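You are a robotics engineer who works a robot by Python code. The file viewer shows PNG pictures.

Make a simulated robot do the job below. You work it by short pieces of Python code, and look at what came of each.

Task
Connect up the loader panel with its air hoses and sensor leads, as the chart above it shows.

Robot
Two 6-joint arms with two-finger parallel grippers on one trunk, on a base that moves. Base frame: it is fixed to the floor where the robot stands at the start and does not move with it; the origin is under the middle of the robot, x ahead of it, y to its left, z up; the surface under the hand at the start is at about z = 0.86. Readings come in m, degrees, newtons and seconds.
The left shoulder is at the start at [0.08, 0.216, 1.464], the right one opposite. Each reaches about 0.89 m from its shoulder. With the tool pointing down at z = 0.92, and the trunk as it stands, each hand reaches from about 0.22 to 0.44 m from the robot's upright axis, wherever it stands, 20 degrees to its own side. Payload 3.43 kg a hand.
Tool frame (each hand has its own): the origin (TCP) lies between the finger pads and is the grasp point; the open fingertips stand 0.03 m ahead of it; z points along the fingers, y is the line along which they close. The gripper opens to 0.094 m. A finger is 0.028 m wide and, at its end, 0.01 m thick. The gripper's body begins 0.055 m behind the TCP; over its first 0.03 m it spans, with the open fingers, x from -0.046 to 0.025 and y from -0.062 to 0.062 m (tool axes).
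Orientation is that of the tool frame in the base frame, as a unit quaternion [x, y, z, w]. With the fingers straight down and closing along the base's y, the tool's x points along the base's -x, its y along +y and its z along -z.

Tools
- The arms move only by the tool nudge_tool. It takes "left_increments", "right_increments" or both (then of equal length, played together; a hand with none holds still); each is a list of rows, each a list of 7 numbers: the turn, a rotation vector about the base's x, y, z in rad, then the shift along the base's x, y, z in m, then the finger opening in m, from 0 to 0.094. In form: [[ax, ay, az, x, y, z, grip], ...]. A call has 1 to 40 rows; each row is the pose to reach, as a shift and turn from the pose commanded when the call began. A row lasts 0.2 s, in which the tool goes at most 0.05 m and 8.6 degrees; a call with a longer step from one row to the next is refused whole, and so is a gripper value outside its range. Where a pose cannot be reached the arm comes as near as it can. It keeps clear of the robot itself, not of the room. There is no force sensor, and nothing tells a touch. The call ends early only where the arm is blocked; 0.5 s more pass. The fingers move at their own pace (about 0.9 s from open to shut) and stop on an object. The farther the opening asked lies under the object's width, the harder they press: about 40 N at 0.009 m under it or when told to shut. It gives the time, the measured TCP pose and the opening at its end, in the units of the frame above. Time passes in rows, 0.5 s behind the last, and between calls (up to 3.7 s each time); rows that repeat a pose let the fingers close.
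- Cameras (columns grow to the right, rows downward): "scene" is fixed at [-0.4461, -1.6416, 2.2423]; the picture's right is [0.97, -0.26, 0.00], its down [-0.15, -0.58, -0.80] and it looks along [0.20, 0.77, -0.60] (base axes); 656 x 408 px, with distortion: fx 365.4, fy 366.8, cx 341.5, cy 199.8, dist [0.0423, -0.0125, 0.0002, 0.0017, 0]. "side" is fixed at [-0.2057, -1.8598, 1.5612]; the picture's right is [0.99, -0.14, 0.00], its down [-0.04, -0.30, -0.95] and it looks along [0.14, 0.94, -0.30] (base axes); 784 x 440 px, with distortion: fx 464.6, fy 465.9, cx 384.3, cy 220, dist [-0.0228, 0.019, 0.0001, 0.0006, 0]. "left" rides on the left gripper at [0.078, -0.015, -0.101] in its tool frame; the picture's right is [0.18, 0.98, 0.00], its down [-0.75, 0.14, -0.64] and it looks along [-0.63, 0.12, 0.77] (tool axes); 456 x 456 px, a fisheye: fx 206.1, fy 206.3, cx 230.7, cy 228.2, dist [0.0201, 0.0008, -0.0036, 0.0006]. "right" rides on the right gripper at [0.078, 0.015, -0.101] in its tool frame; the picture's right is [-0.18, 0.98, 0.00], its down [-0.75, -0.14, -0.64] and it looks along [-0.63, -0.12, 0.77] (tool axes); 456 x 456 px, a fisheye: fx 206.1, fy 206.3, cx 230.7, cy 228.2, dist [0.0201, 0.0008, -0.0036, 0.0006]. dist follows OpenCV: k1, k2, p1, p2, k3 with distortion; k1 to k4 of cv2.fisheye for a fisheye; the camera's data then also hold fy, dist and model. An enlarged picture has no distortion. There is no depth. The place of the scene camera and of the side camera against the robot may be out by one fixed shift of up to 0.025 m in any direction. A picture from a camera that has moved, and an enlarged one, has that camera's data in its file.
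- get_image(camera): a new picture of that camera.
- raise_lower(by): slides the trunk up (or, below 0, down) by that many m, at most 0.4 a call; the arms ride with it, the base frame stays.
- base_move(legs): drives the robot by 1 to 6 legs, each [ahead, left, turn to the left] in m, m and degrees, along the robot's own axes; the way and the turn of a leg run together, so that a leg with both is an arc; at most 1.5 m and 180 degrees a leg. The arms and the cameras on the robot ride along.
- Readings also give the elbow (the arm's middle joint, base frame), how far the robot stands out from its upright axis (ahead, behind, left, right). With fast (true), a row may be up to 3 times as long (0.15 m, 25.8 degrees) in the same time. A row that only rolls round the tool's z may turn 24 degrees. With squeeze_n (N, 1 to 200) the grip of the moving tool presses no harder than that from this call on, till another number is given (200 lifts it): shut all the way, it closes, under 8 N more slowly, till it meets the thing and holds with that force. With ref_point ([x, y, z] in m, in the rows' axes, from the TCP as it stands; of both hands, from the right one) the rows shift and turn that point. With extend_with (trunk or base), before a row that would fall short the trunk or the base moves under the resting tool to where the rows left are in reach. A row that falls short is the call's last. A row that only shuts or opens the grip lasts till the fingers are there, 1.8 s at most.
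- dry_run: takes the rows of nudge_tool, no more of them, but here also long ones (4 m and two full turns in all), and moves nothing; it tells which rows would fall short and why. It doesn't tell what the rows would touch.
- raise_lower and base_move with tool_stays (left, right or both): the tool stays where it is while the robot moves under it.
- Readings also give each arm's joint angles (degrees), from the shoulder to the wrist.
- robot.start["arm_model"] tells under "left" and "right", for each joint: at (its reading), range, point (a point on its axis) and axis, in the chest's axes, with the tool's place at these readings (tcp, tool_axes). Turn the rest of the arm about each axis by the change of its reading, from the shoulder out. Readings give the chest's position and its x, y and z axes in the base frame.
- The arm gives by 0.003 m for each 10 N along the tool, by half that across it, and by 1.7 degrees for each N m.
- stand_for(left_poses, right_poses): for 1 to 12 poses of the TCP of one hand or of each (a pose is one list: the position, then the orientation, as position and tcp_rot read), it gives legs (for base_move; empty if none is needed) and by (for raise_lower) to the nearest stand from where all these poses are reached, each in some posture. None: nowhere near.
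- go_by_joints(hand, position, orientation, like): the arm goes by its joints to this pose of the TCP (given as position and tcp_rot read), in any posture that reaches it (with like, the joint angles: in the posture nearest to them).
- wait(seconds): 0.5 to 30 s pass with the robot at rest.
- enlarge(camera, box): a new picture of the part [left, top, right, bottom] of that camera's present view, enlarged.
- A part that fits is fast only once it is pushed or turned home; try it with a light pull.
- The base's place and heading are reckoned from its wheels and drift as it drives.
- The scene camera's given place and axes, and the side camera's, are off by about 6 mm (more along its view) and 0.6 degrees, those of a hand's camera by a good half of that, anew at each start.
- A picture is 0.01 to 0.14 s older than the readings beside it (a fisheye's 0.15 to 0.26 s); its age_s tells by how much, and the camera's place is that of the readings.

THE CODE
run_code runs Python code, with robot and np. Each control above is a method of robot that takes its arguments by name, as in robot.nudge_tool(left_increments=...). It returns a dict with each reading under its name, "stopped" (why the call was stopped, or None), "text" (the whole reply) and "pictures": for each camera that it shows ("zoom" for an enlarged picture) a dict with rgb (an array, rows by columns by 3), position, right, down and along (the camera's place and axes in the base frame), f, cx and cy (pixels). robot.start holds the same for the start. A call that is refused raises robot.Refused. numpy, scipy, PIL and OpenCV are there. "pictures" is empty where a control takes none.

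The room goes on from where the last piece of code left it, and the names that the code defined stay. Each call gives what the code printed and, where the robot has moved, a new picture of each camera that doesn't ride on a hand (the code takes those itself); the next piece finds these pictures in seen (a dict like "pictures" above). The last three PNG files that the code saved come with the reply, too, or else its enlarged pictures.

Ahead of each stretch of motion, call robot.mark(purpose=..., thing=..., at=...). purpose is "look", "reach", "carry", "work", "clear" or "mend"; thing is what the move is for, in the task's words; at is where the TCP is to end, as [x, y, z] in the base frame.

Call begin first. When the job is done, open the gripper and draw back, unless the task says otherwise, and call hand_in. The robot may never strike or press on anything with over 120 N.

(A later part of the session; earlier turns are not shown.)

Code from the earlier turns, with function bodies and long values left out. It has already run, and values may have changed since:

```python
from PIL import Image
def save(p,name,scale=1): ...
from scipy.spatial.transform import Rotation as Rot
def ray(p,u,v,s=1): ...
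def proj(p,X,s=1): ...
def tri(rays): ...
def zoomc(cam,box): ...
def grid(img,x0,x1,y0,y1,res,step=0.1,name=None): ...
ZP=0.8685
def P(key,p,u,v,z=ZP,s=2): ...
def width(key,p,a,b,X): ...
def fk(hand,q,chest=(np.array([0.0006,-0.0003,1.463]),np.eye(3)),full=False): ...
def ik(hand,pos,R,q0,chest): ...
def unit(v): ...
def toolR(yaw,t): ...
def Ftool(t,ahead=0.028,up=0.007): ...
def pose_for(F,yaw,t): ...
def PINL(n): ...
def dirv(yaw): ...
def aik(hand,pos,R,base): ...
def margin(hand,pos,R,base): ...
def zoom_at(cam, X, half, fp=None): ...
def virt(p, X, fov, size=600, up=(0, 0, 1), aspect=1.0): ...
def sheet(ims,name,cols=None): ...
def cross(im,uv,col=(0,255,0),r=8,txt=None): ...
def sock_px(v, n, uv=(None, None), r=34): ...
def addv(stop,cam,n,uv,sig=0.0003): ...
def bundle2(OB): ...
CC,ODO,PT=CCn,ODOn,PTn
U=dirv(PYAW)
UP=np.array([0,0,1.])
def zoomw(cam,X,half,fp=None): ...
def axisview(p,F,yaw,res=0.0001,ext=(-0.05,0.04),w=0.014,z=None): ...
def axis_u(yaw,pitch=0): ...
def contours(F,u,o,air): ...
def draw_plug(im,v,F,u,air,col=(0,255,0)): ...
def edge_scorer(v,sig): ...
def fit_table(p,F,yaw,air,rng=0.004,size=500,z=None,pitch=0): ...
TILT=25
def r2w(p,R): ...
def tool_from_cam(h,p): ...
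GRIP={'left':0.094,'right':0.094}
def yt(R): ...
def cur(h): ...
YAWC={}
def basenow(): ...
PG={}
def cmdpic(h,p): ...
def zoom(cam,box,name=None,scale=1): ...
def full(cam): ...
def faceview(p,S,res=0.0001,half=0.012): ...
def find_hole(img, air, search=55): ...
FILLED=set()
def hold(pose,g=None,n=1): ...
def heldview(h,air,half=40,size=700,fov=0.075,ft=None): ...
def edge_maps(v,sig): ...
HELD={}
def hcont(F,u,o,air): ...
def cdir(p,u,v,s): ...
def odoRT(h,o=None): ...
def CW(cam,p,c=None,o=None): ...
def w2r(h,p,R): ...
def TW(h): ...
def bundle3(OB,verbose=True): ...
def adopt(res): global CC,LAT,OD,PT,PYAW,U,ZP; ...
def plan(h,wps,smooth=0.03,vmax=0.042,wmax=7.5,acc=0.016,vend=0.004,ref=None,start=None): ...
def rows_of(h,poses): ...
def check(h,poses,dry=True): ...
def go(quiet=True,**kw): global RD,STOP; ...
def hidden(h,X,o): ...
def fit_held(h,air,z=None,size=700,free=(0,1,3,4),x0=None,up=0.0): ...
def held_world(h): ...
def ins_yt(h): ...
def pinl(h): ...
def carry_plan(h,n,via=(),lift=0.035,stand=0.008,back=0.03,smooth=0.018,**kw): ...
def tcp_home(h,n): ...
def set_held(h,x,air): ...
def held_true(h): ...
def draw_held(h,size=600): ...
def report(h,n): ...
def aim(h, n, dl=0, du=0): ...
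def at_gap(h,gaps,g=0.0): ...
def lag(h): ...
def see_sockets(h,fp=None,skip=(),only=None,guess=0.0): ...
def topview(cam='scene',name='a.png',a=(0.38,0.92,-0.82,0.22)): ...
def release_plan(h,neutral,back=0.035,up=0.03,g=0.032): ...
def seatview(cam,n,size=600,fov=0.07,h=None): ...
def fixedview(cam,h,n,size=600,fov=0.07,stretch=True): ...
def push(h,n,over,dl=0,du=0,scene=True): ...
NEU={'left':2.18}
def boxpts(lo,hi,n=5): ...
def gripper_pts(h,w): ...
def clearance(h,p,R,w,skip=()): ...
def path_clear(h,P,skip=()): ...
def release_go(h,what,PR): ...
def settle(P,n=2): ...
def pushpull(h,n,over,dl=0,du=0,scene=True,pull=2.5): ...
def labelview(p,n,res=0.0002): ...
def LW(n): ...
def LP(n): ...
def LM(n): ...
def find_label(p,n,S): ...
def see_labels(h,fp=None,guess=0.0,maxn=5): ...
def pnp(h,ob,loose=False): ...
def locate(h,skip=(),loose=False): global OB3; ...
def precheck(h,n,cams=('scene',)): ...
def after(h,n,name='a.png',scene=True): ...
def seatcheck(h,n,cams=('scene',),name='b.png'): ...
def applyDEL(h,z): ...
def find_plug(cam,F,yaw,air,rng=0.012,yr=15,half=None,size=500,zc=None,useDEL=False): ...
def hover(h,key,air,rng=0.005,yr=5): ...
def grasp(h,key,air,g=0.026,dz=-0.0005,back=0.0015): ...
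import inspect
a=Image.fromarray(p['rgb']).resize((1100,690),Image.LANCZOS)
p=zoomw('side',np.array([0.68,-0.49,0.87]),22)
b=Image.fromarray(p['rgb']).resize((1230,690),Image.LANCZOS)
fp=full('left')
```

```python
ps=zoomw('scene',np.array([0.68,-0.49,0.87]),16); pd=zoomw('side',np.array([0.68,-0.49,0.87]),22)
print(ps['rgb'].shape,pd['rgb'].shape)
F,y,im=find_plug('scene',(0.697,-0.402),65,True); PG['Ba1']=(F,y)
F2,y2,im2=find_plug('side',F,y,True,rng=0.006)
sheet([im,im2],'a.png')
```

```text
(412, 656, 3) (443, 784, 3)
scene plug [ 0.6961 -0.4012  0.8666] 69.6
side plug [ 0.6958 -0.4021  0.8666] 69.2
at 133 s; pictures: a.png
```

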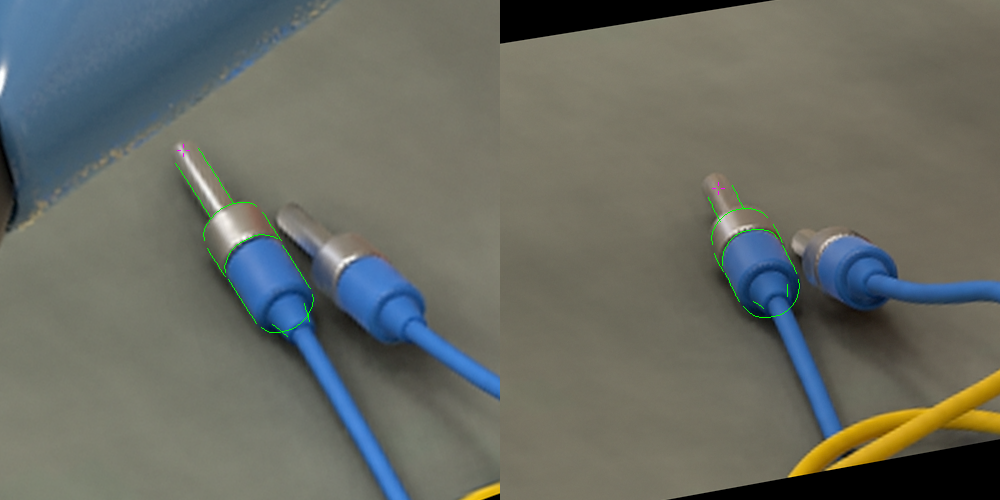

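```python
def T2(a,b): return tri([ray(ps,a[0]*656/1100,a[1]*412/690),ray(pd,b[0]*784/1230,b[1]*443/690)])
F,y=PG['Ba1']; u=dirv(y); l=np.cross(UP,u)
for nm,a,b in (('Ba1 tip',(378,20),(456,134)),('Ba1 boot',(435,203),(505,255)),('Ba2 tip',(455,103),(535,203)),('Ba2 boot',(538,237),(612,256)),('Ba2 kink',(665,368),(735,278)),('Ba2xYb1',(740,457),(792,328)),('Yc x Ba1',(490,425),(546,392))):
    X,r=T2(a,b); print(nm,X,np.round(np.array(r)*1000,1),'along,left,up',np.round([(X-F)@u*1000,(X-F)@l*1000,(X[2]-0.86)*1000],1))
for dy in (0,):
    p,R=pose_for(F,y,TILT); print(margin('left',*w2r('left',p,R),basenow()))
for X,yy,t in (((0.68,-0.2,1.0),80,25),((0.66,0.0,1.03),85,25),((0.65,0.15,1.05),85,25),((0.65,0.28,1.05),85,25),((0.60,0.30,1.10),85,25),((0.65,0.28,1.05),60,25),((0.65,0.28,1.15),60,35)):
    p,R=pose_for(X,yy,t); print(X,yy,t,margin('left',*w2r('left',p,R),basenow()))
```

```text
Ba1 tip [ 0.7042 -0.3766  0.8691] [0.1 0.1] along,left,up [25.9  1.1  9.1]
Ba1 boot [ 0.6828 -0.438   0.8669] [0. 0.] along,left,up [-39.1  -0.4   6.9]
Ba2 tip [ 0.7107 -0.4033  0.8628] [0.5 0.5] along,left,up [  3.2 -14.4   2.8]
Ba2 boot [ 0.692  -0.4647  0.8783] [0.3 0.3] along,left,up [-60.9 -18.3  18.3]
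Ba2 kink [ 0.6748 -0.5352  0.9063] [1.7 1.7] along,left,up [-133.   -26.8   46.3]
Ba2xYb1 [ 0.6688 -0.5693  0.9114] [0. 0.] along,left,up [-167.   -33.1   51.4]
Yc x Ba1 [ 0.6508 -0.5122  0.8699] [0.1 0.1] along,left,up [-119.8    3.7    9.9]
(np.float64(22.647588800582284), array([-44.9628,  30.4405,   0.    ,  49.503 , -21.796 , -92.3524, 120.108 ]))
(0.68, -0.2, 1.0) 80 25 (np.float64(-5.680256944756636), array([ -25.7461,    9.2696,    0.    ,  105.5181,  -27.5298, -120.6803,   96.8233]))
(0.66, 0.0, 1.03) 85 25 (np.float64(-2.033599114335985), array([   4.1331,    1.7118,    0.    ,  120.7015,  -28.2051, -117.0336,   70.7525]))
(0.65, 0.15, 1.05) 85 25 (np.float64(4.296098206334122), array([  28.8457,    6.579 ,    0.    ,  118.7837,  -23.096 , -110.7039,   49.1958]))
(0.65, 0.28, 1.05) 85 25 (np.float64(12.549920050196889), array([  44.7914,   16.6839,    0.    ,  104.8095,  -17.5975, -102.4501,   37.5892]))
(0.6, 0.3, 1.1) 85 25 (np.float64(4.658551425343887), array([  51.5193,   17.5844,    0.    ,  113.7829,  -15.9561, -110.3414,   29.2203]))
(0.65, 0.28, 1.05) 60 25 (np.float64(16.4210550107787), array([ 50.7558,  13.2746,   0.    , 109.7503,  -5.6619, -98.5789,  11.2873]))
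(0.65, 0.28, 1.15) 60 35 (np.float64(9.767427911686426), array([  49.4446,   16.0444,    0.    ,  123.4697,   -8.6513, -105.2326,    9.8034]))
at 133 s; pictures: none, as the robot has not moved
```

```python
print(basenow())
```

```text
(0.2215, -0.326, -3.8, 1.4642)
at 133 s; pictures: none, as the robot has not moved
```

```python
def armpts(h,p,R,w=0.03):
    pr,Rr=w2r(h,p,R); s=aik(h,pr,Rr,basenow())
    if s is None: return None
    el=r2w(s[1],np.eye(3))[0]; wr=p-0.205*R[:,2]; bx,by,hh,cz_=basenow()
    sh=r2w(np.array([bx,by,cz_])+Rot.from_euler('z',hh,degrees=True).as_matrix()@np.array([0.0797,0.2157*(1 if h=='left' else -1),0]),np.eye(3))[0]
    k=np.linspace(0,1,10)[:,None]; A=np.vstack([sh+(el-sh)*k,el+(wr-el)*k]); G=p+gripper_pts(h,w)@R.T
    return np.vstack([A,G]),np.r_[np.full(len(A),0.05),np.zeros(len(G))]
from scipy.spatial.distance import cdist
def armgap(PL,PR):
    n=max(len(PL),len(PR)); best=(9,0)
    for i in range(n):
        a=PL[min(i,len(PL)-1)]; b=PR[min(i,len(PR)-1)]; A,ra=armpts('left',a[0],a[1]); B,rb=armpts('right',b[0],b[1])
        d=(cdist(A,B)-ra[:,None]-rb[None,:]).min()
        if d<best[0]: best=(d,i)
    print('least gap between arms mm',round(best[0]*1000),'at row',best[1])
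h='right'
a=at_gap(h,[NEU[h]]); PR=a+hold(a[0],0.03); y,t=yt(a[0][1]); Fh=a[0][0]+a[0][1]@Ftool(TILT)
PR=PR+plan(h,[(Fh-U*0.045+UP*0.025,y,t,0.03),((0.74,-0.70,1.08),-30,25,0.03),((0.62,-0.80,1.02),-75,25,0.03)],start=PR[-1],acc=0.012)
check(h,PR); path_clear(h,PR,skip=('X5',))
F,yb=PG['Ba1']; ub=dirv(yb)
HOV=F+ub*0.040+UP*0.035
PL=plan('left',[((0.725,-0.26,1.02),45,27,0.022),(HOV+UP*0.03,yb,TILT,0.022),(HOV,yb,TILT,0.022)],smooth=0.025)
PL=[(TW('left')[0],TW('left')[1],GRIP['left'],YAWC['left'])]*4+settle(PL,2)
check('left',PL); path_clear('left',PL); armgap(PL,PR)
p,R=pose_for(F,yb,TILT); armgap([(p,R)],PR[-1:])
```

```text
right 17 rows; least joint margin 8.8 at row 5 [   6.   12.    0.  119.    2. -106.   -4.]
every row is in reach
clear mm: {'up': (np.float64(3.3), 1)}
left 20 rows; least joint margin 5.1 at row 11 [ -32.   10.    0.  107.  -29. -110.   69.]
every row is in reach
clear mm: {}
Traceback (most recent call last):
  File "code94", line 24, in <module>
    check('left',PL); path_clear('left',PL); armgap(PL,PR)
                                             ~~~~~~^^^^^^^
  File "code94", line 12, in armgap
    a=PL[min(i,len(PL)-1)]; b=PR[min(i,len(PR)-1)]; A,ra=armpts('left',a[0],a[1]); B,rb=armpts('right',b[0],b[1])
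                                                         ~~~~~~^^^^^^^^^^^^^^^^^^
  File "code94", line 4, in armpts
    el=r2w(s[1],np.eye(3))[0]; wr=p-0.205*R[:,2]; bx,by,hh,cz_=basenow()
       ~~~^^^^^^^^^^^^^^^^
  File "code17", line 47, in r2w
    def r2w(p,R): Ro,t=odoRT(); return Ro@p+t,Ro@R
                       ~~~~~^^
TypeError: odoRT() missing 1 required positional argument: 'h'
at 133 s; pictures: scene, side
```

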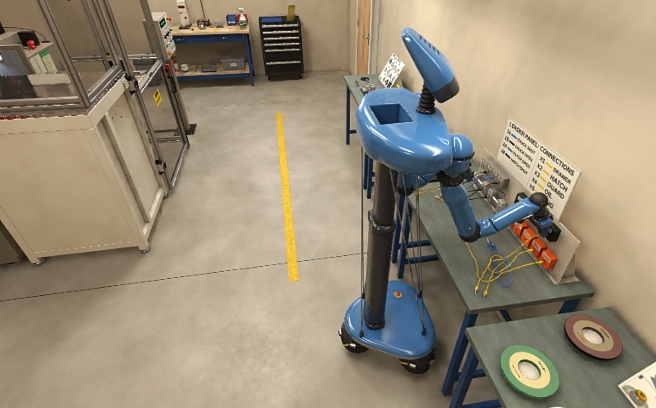

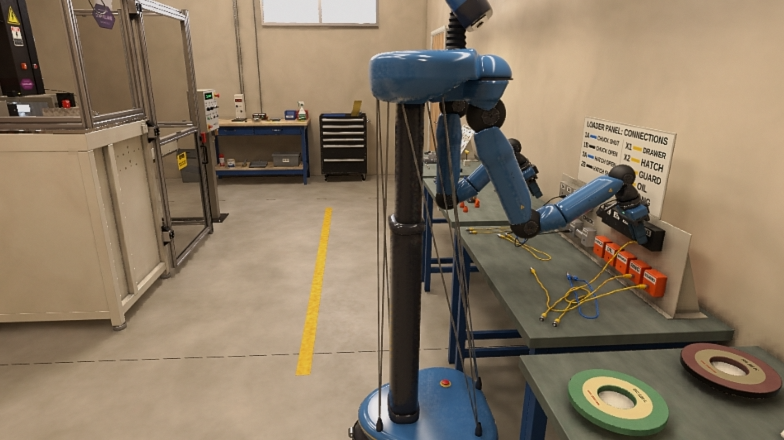

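```python
def armpts(h,p,R,w=0.03):
    pr,Rr=w2r(h,p,R); s=aik(h,pr,Rr,basenow())
    if s is None: return None
    el=s[1]; wr=p-0.205*R[:,2]; bx,by,hh,cz_=basenow()
    sh=np.array([bx,by,cz_])+Rot.from_euler('z',hh,degrees=True).as_matrix()@np.array([0.0797,0.2157*(1 if h=='left' else -1),0])
    k=np.linspace(0,1,10)[:,None]; A=np.vstack([sh+(el-sh)*k,el+(wr-el)*k]); G=p+gripper_pts(h,w)@R.T
    return np.vstack([A,G]),np.r_[np.full(len(A),0.05),np.zeros(len(G))]
armgap(PL,PR)
p,R=pose_for(F,yb,TILT); armgap([(p,R)],PR[-1:])
fs=CW('scene',full('scene')); im=Image.fromarray(fs['rgb']).resize((1312,816))
from PIL import ImageDraw
d=ImageDraw.Draw(im)
for hh,x,c in (('right',PR[-1],(255,0,0)),('left',(p,R),(0,255,0))):
    A,r=armpts(hh,x[0],x[1])
    for uv,rr in zip(proj(fs,A,2),r): k=max(1,rr*730/1.7); d.ellipse([uv[0]-k,uv[1]-k,uv[0]+k,uv[1]+k],outline=c)
im.crop((760,240,1240,660)).resize((1100,962)).save('a.png')
```

```text
least gap between arms mm 106 at row 17
least gap between arms mm 74 at row 0
at 133 s; pictures: a.png
```

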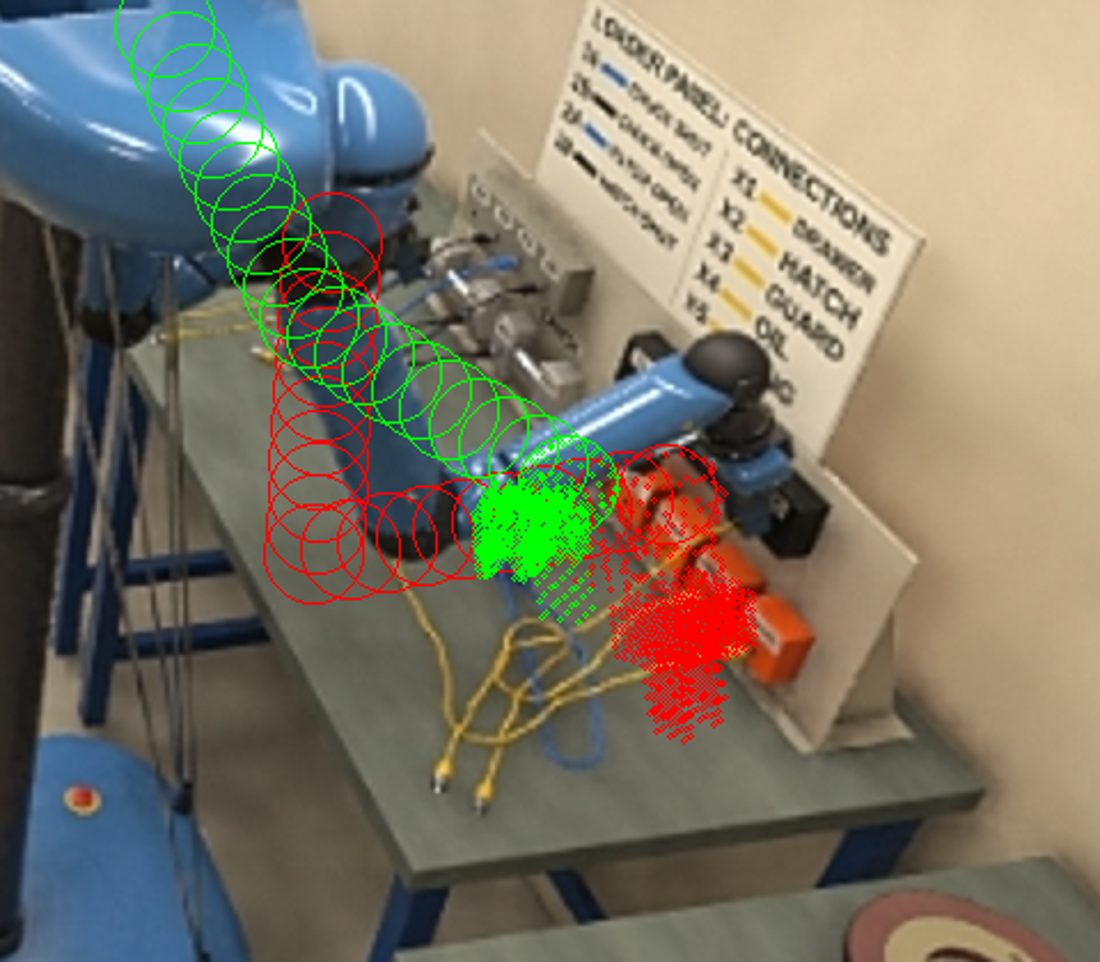

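```python
h='right'
a=at_gap(h,[NEU[h]]); PR=a+hold(a[0],0.03); y,t=yt(a[0][1]); Fh=a[0][0]+a[0][1]@Ftool(TILT)
PR=PR+plan(h,[(Fh-U*0.045+UP*0.025,y,t,0.03),((0.74,-0.70,1.08),-30,25,0.03),((0.645,-0.775,1.04),-65,25,0.03)],start=PR[-1],acc=0.012)
assert check(h,PR); path_clear(h,PR,skip=('X5',))
F,yb=PG['Ba1']; ub=dirv(yb); p,R=pose_for(F,yb,TILT); armgap([(p,R)],PR[-1:])
FILLED.add('X5')
release_go(h,'sensor lead plug in X5',PR)
HOV=F+ub*0.040+UP*0.03
PL=settle(plan('left',[((0.725,-0.26,1.02),45,27,0.022),(HOV+UP*0.03,yb,TILT,0.022),(HOV,yb,TILT,0.022)],smooth=0.025),2)
assert check('left',PL)
robot.mark(purpose='reach',thing='blue air hose plug (for 1A)',at=pose_for(F,yb,TILT)[0].tolist())
go(left=PL)
hover('left','Ba1',True)
seatcheck('right','X5',('side','scene'))
```

```text
right 15 rows; least joint margin 8.8 at row 5 [   6.   12.    0.  119.    3. -106.   -5.]
every row is in reach
clear mm: {'up': (np.float64(3.3), 1)}
least gap between arms mm 65 at row 0
right t 137.0 err mm [0.9 3.  1.2] deg [0.2  0.16 0.1 ] width 0.0297 q [17.9, 3.1, 0.0, 121.5, -17.2, -105.3, 35.4] chest z 1.4632 stopped None
left 16 rows; least joint margin 4.9 at row 7 [ -32.   10.    0.  107.  -29. -110.   70.]
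every row is in reach
left t 140.3 err mm [-1.4 -1.7 -0.3] deg [ 0.08  0.14 -0.1 ] width 0.0223 q [-41.1, 25.4, 0.0, 63.4, -22.8, -99.3, 113.0] chest z 1.4632 stopped None
  sockets used: ['OIL']
  labels used: ['OIL']
pnp deg [ 0.02  0.06 -0.11] mm along,left,up [ 0.26 -1.08 -0.52] res [0.4 0.4]
left plug [ 0.6969 -0.4015  0.8666] 70.6
moved by [ 0.7 -0.3  0. ] 1.0
  sockets used: []
  labels used: []
no landmarks seen
Traceback (most recent call last):
  File "code16", line 4, in zoomw
    def zoomw(cam,X,half,fp=None): return CW(cam,zoom_at(cam,X,half,fp))
                                                 ~~~~~~~^^^^^^^^^^^^^^^
  File "code14", line 8, in zoom_at
    return zoom(cam,[int(round(x)) for x in b])
  File "code19", line 6, in zoom
    p=_zoom0(cam,box,name,scale); return cmdpic(cam,p) if cam in CMD else p
  File "code2", line 3, in zoom
    p=robot.enlarge(camera=cam,box=box)['pictures']['zoom']
      ~~~~~~~~~~~~~^^^^^^^^^^^^^^^^^^^^
Refused: 472 is not a number from 0 to 456
at 140 s; pictures: scene, side, a.png
```

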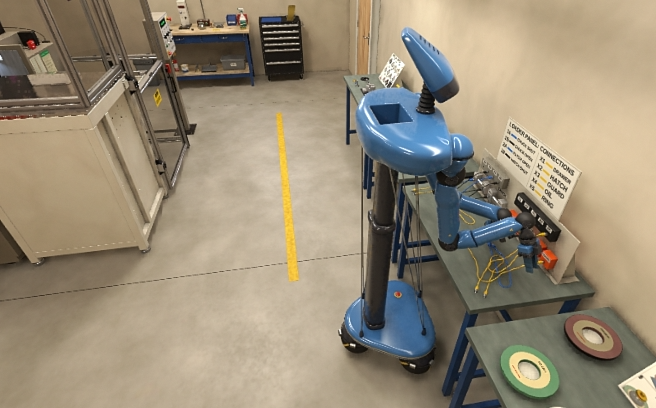

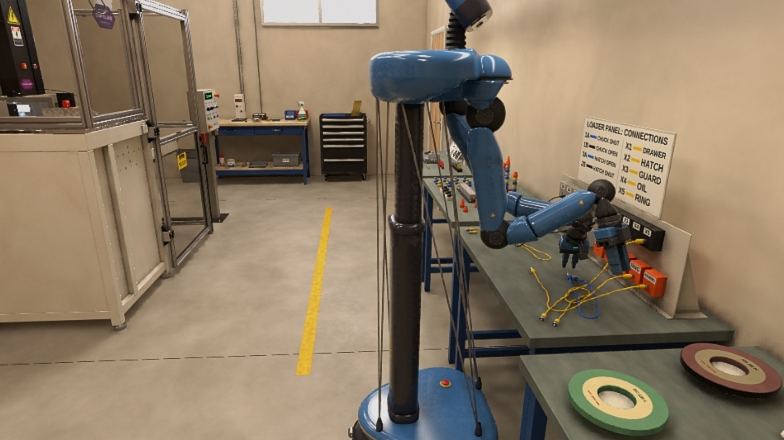

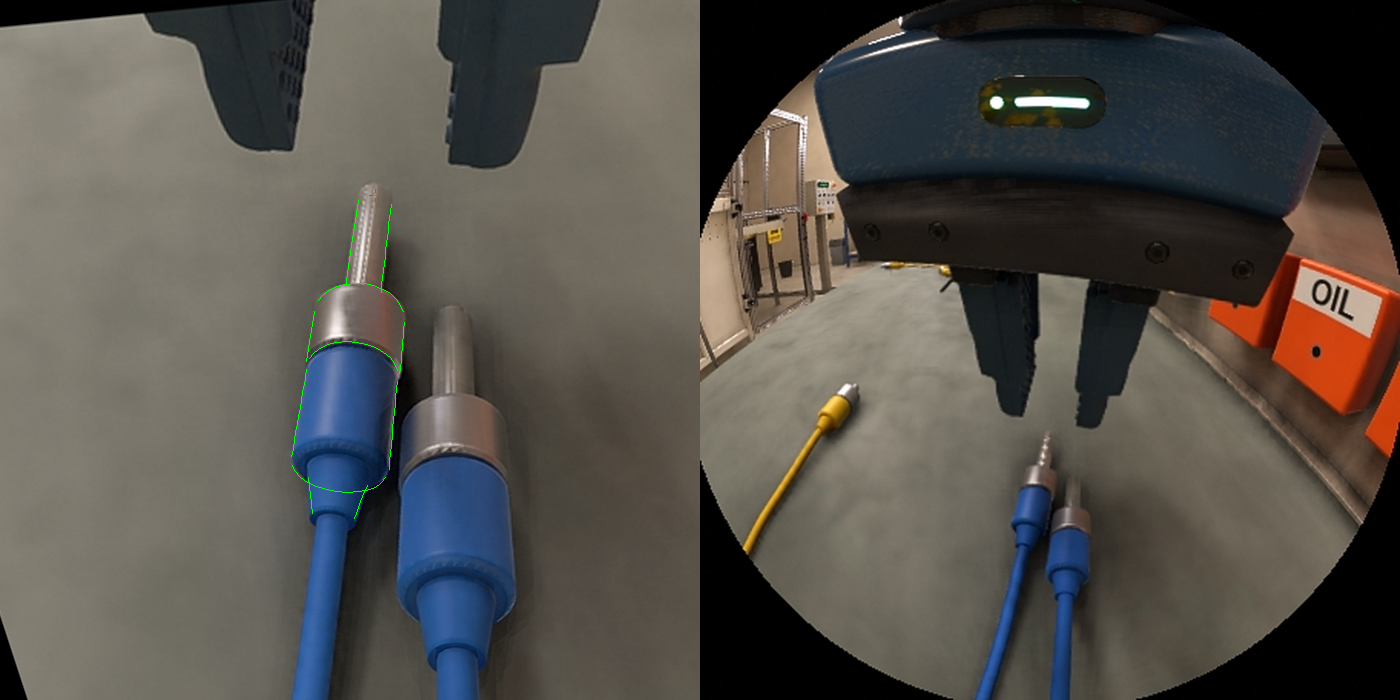

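```python
F2,y2,im=find_plug('left',*PG['Ba1'],True,rng=0.003,yr=5,size=500,useDEL=False)
ims=[]
for cam in ('side','scene'):
    p=zoomw(cam,PT['X5']-0.015*U,10); ims.append(Image.fromarray(p['rgb']).resize((800,480),Image.LANCZOS))
sheet(ims,'b.png')
```

```text
left plug [ 0.697  -0.4     0.8666] 70.6
at 140 s; pictures: b.png
```

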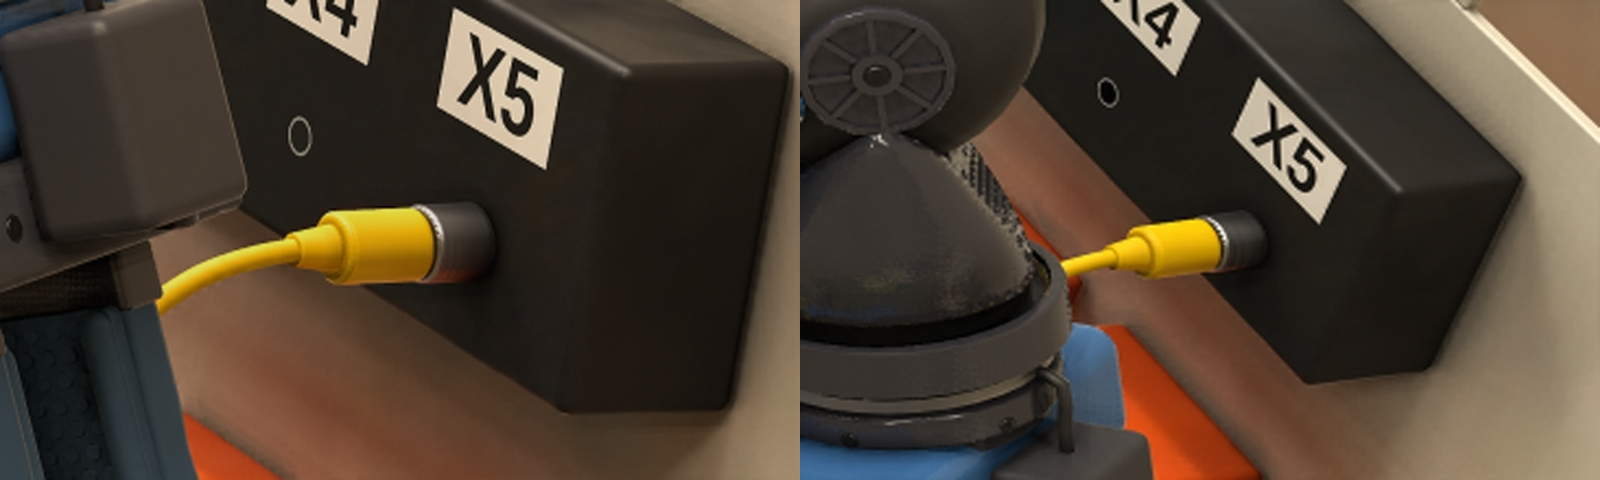

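```python
h='left'; F=np.array([0.6968,-0.4003,ZP]); yb=70.3; ub=dirv(yb); PG['Ba1']=(F,yb)
P=plan(h,[(F+ub*0.040+UP*0.0005,yb,TILT,0.022),(F-ub*0.001+UP*0.0002,yb,TILT,0.022)],smooth=0.003,vmax=0.010,acc=0.008,vend=0.003)
for x in P: print(np.round([(x[0]+x[1]@Ftool(TILT)-F)@ub*1000,((x[0]+x[1]@Ftool(TILT)-F)[2])*1000],1),end=' ')
P=settle(P,2)
go(left=P)
fp=full(h); p=zoomw(h,F-0.02*ub,75,fp)
sheet([Image.fromarray(np.rot90(p['rgb'],2)).resize((700,700),Image.LANCZOS),Image.fromarray(zoomw('side',F-0.03*ub,18)['rgb']).resize((1100,620),Image.LANCZOS)],'a.png')
```

```text
[39.1 23.4] [39.5 13.8] [39.7  4.2] [32.3  0.4] [22.7  0.4] [13.2  0.3] [4.1 0.2] [-1.   0.2] left t 142.4 err mm [-0.9 -0.3  0.7] deg [ 0.22 -0.36  0.14] width 0.0223 q [-45.0, 31.1, 0.0, 48.7, -22.0, -92.5, 121.1] chest z 1.4632 stopped None
at 142 s; pictures: scene, side
```

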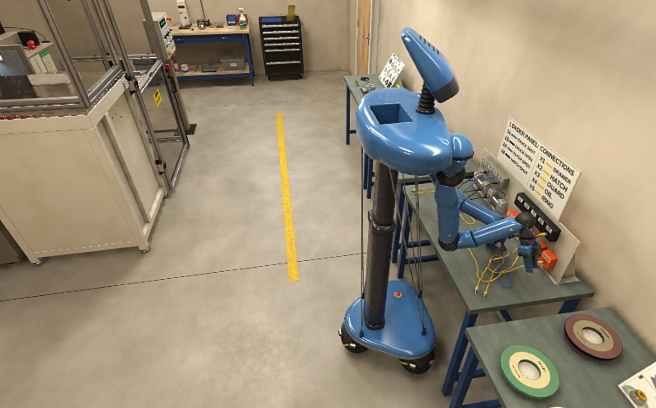

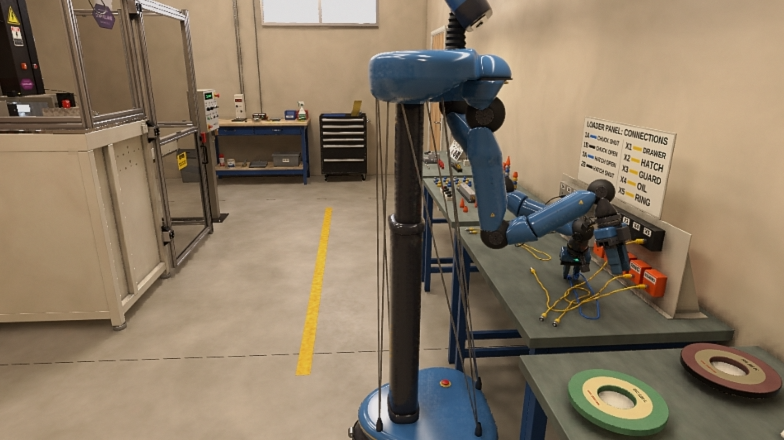

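```python
fp=full(h); p=zoomw(h,F-0.02*ub,75,fp)
Image.fromarray(np.rot90(p['rgb'],2)).resize((800,800),Image.LANCZOS).save('a.png'); Image.fromarray(zoomw('side',F-0.05*ub,24)['rgb']).resize((1100,620),Image.LANCZOS).save('b.png')
F2,y2,im=find_plug('left',F,yb,True,rng=0.004,yr=10,size=600); im.save('c.png'); print((F2-F)@ub*1000,(F2-F)@np.cross(UP,ub)*1000)
```

```text
left plug [ 0.6953 -0.4024  0.8666] 70.7
-2.4804575967061897 0.7312974984177982
at 142 s; pictures: a.png, b.png, c.png
```

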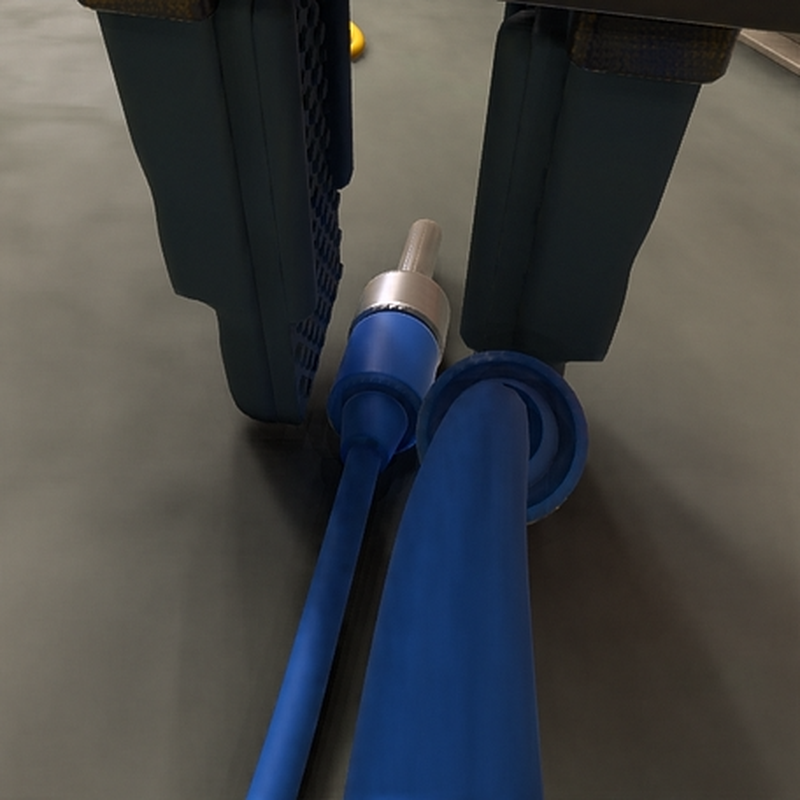

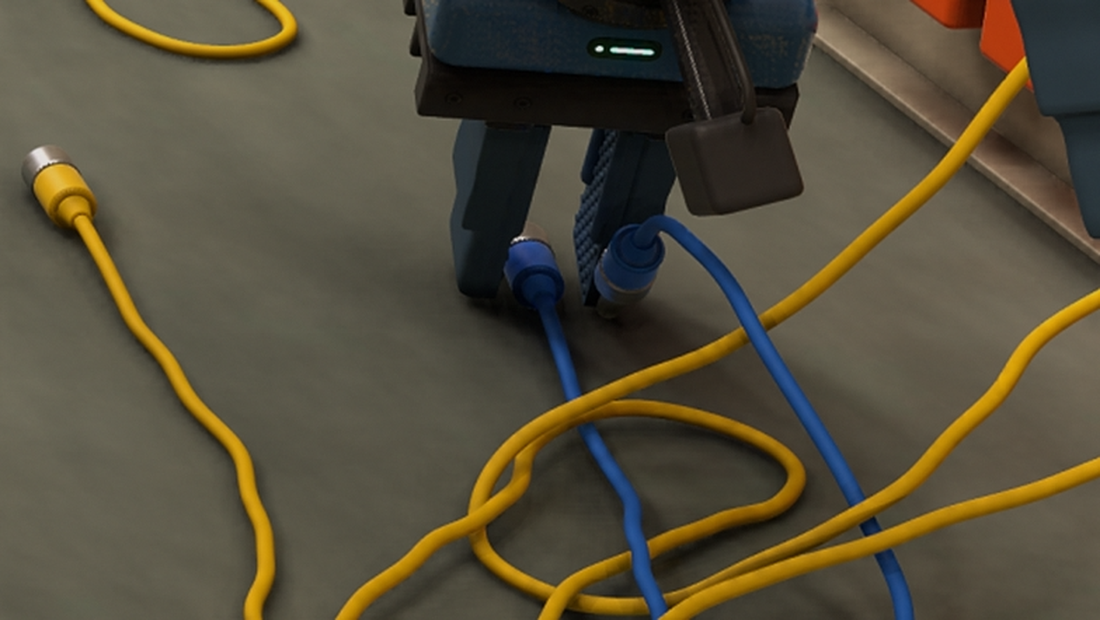

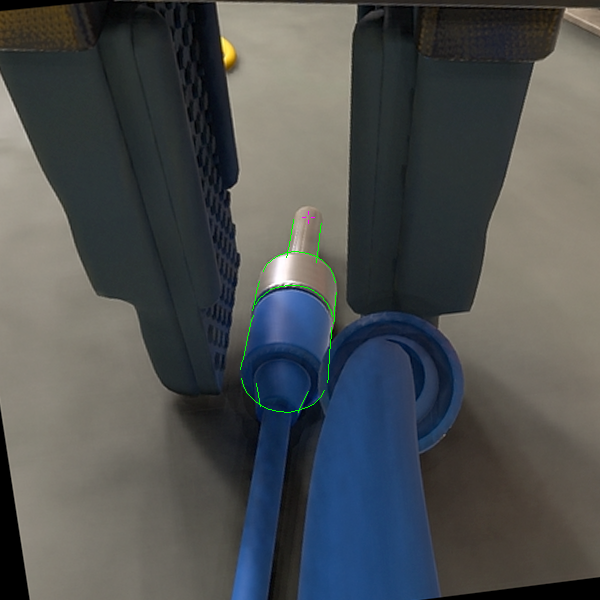

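```python
PG['Ba1']=(F2,y2)
grasp('left','Ba1',True,g=0.022,dz=-0.0004,back=0.0012)
```

```text
left t 143.8 err mm [ 0.3 -0.   0.8] deg [-0.11 -0.07  0.22] width 0.0126 q [-45.1, 31.6, 0.0, 47.9, -21.4, -92.3, 121.7] chest z 1.4632 stopped None
  sockets used: ['OIL']
  labels used: []
pnp deg [ 0.03 -0.12 -0.04] mm along,left,up [ 0.32 -0.28  1.14] res [0.3]
up by landmarks -0.77
held left along,left,up mm, yaw,pitch deg [ 3.93 -0.24 -0.77  0.33  0.98] score 1.802
held left along,left,up mm, yaw,pitch deg [ 3.97 -0.08 -0.77  0.    0.6 ] score 1.772
at 144 s; pictures: scene, side, a.png
```

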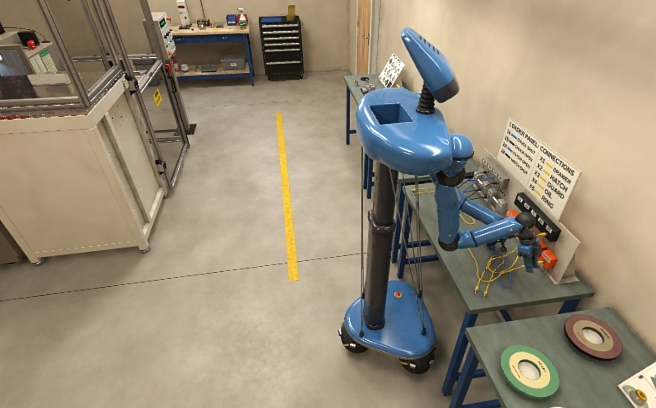

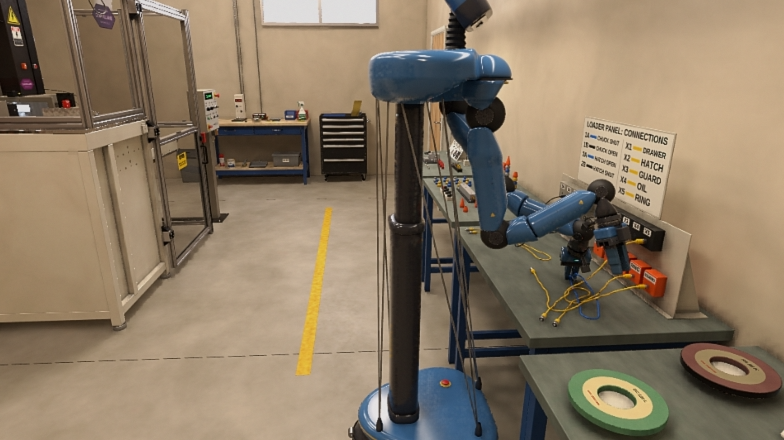

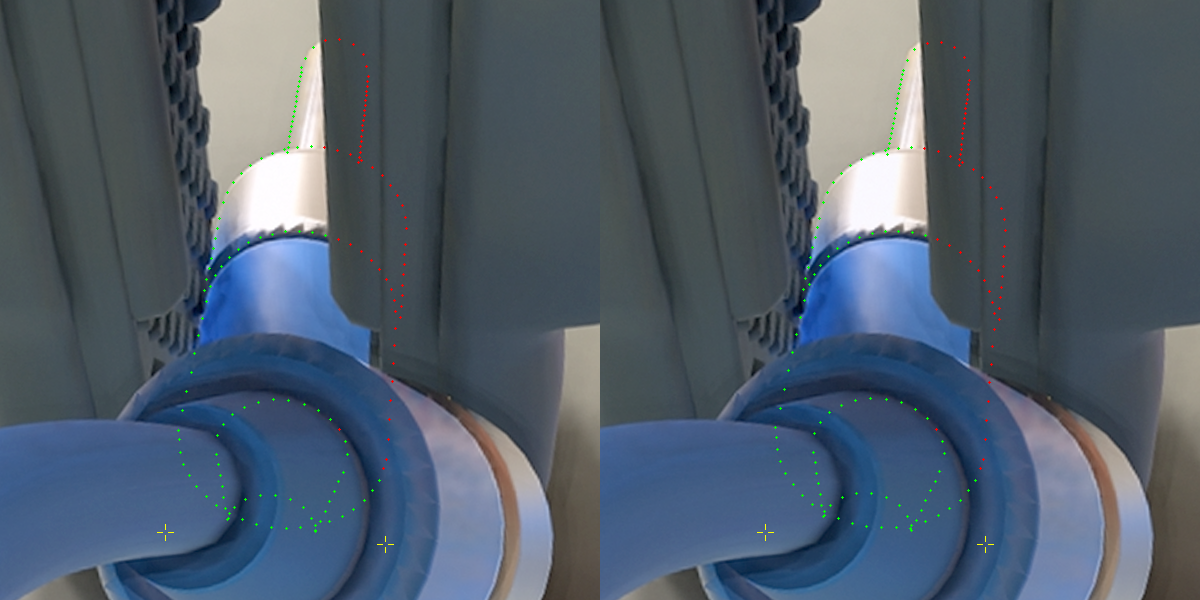

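```python
h='left'; set_held(h,[2.5,-0.15,-0.3,0,0.6],True); F,u=held_world(h)
P=plan(h,[(F+0.02*u+[0,0,0.02],70,25,0.0),((0.695,-0.28,0.93),70,25,0.0),((0.68,-0.15,0.97),66,27,0.0)],smooth=0.02,vmax=0.028,acc=0.008,ref=HELD[h][0])
P=settle(P,2); assert check(h,P); path_clear(h,P)
robot.mark(purpose='carry',thing='blue air hose: draw it out of the leads, to 1A',at=tcp_home(h,'1A').tolist() if hasattr(tcp_home(h,'1A'),'tolist') else tcp_home(h,'1A'))
go(left=P)
def tangle(X=(0.63,-0.5,0.87),a=34,b=52):
    Image.fromarray(zoomw('scene',np.array(X),a)['rgb']).resize((1312,824),Image.LANCZOS).save('a.png'); Image.fromarray(zoomw('side',np.array(X),b)['rgb']).resize((1568,886),Image.LANCZOS).save('b.png')
tangle()
```

```text
left 16 rows; least joint margin 5.5 at row 9 [ -27.    5.    0.  103.  -28. -110.   90.]
every row is in reach
clear mm: {}
left t 147.1 err mm [-0.2  0.9 -1.3] deg [ 0.33  0.01 -0.03] width 0.0126 q [-21.4, 0.1, 0.0, 110.3, -28.8, -108.7, 81.5] chest z 1.4632 stopped None
at 147 s; pictures: scene, side, a.png, b.png
```

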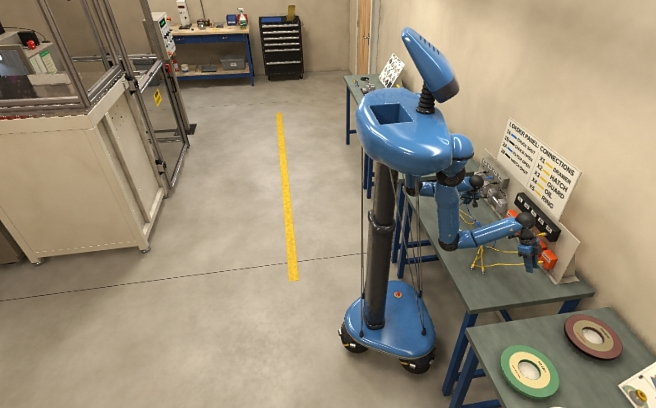

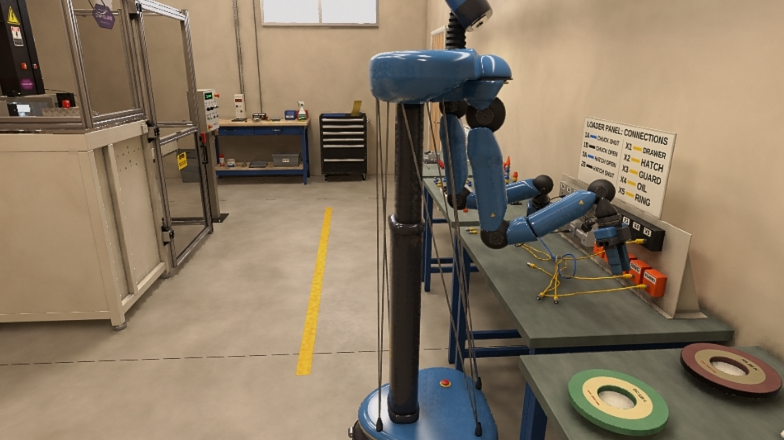

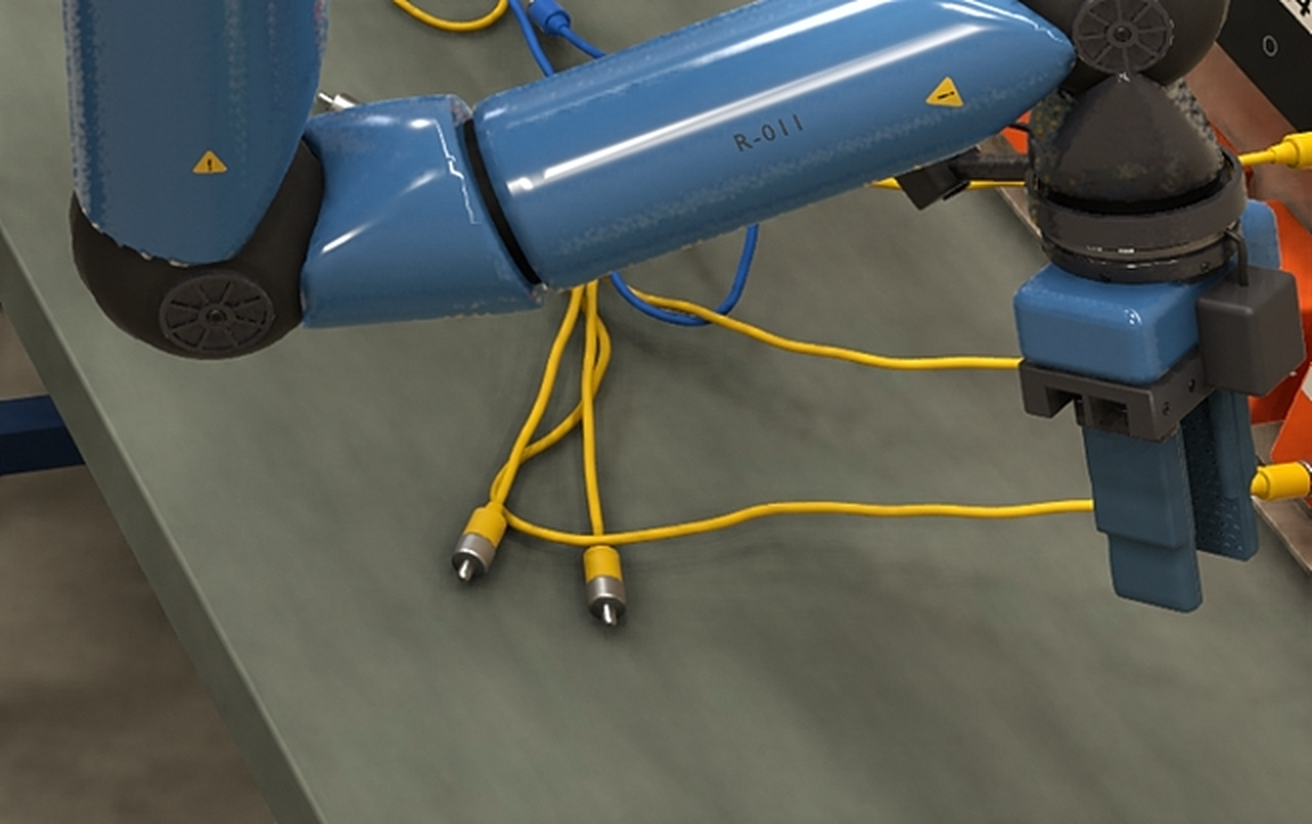

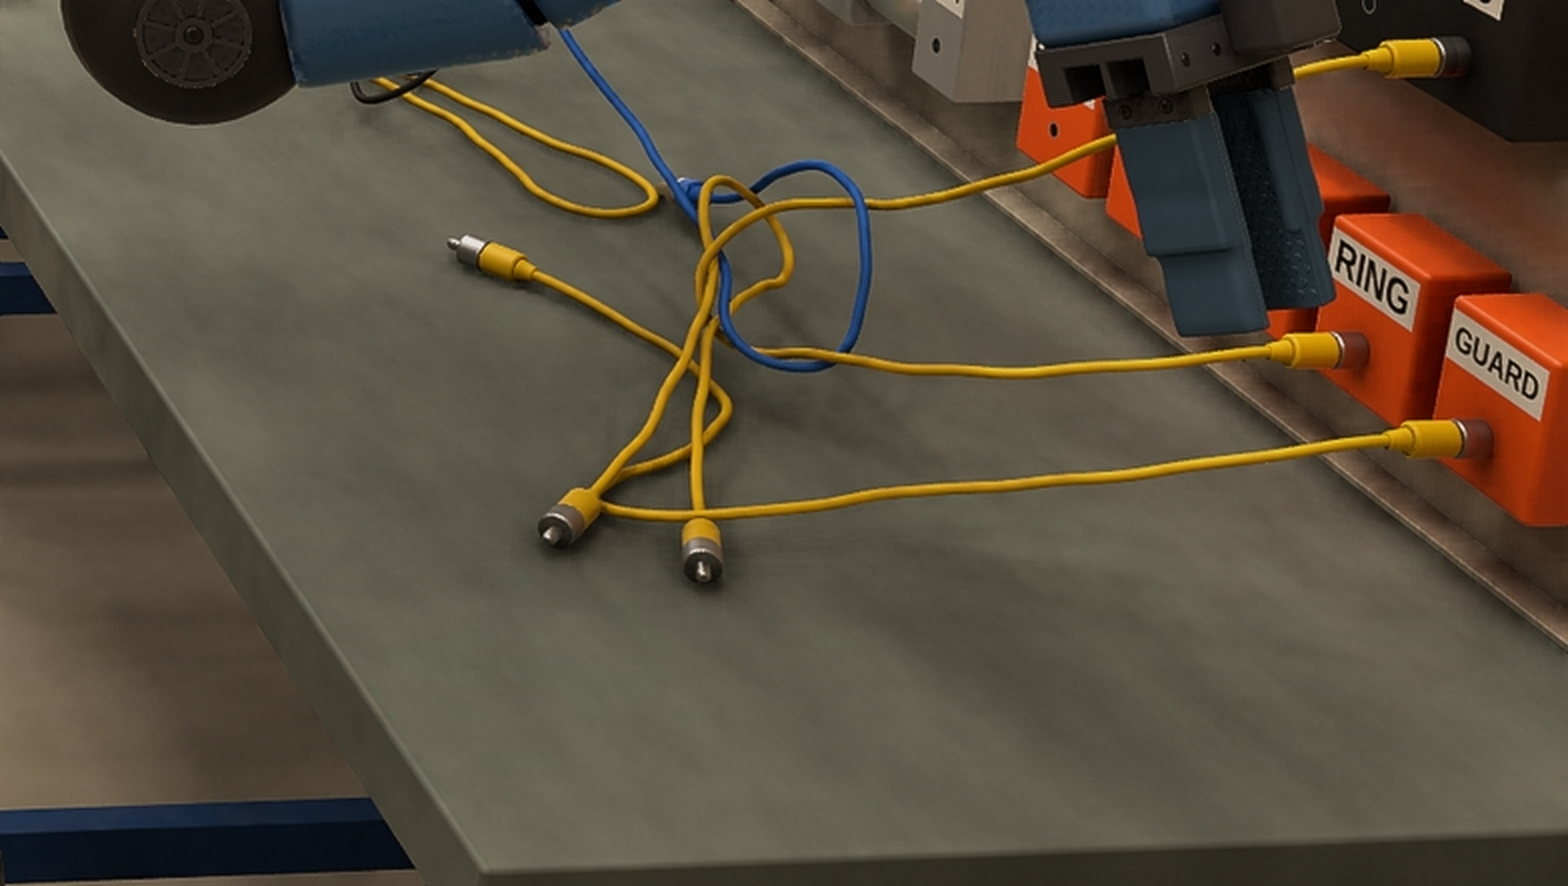

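```python
P=settle(plan(h,[((0.655,0.03,1.0),62,27,0.0)],vmax=0.026,acc=0.008,ref=HELD[h][0]),2); assert check(h,P); path_clear(h,P)
go(left=P)
tangle((0.64,-0.42,0.89))
fp=full('right'); Image.fromarray(np.rot90(fp['rgb'],2)).resize((700,700),Image.LANCZOS).save('c.png')
```

```text
left 13 rows; least joint margin 6.2 at row 0 [ -21.   -0.    0.  111.  -29. -109.   81.]
every row is in reach
clear mm: {}
left t 149.9 err mm [-0.1 -1.  -0.1] deg [ 0.3  -0.01  0.1 ] width 0.0126 q [10.5, -8.6, 0.0, 124.8, -22.7, -99.2, 48.6] chest z 1.4632 stopped None
at 150 s; pictures: scene, side, a.png, b.png, c.png
```

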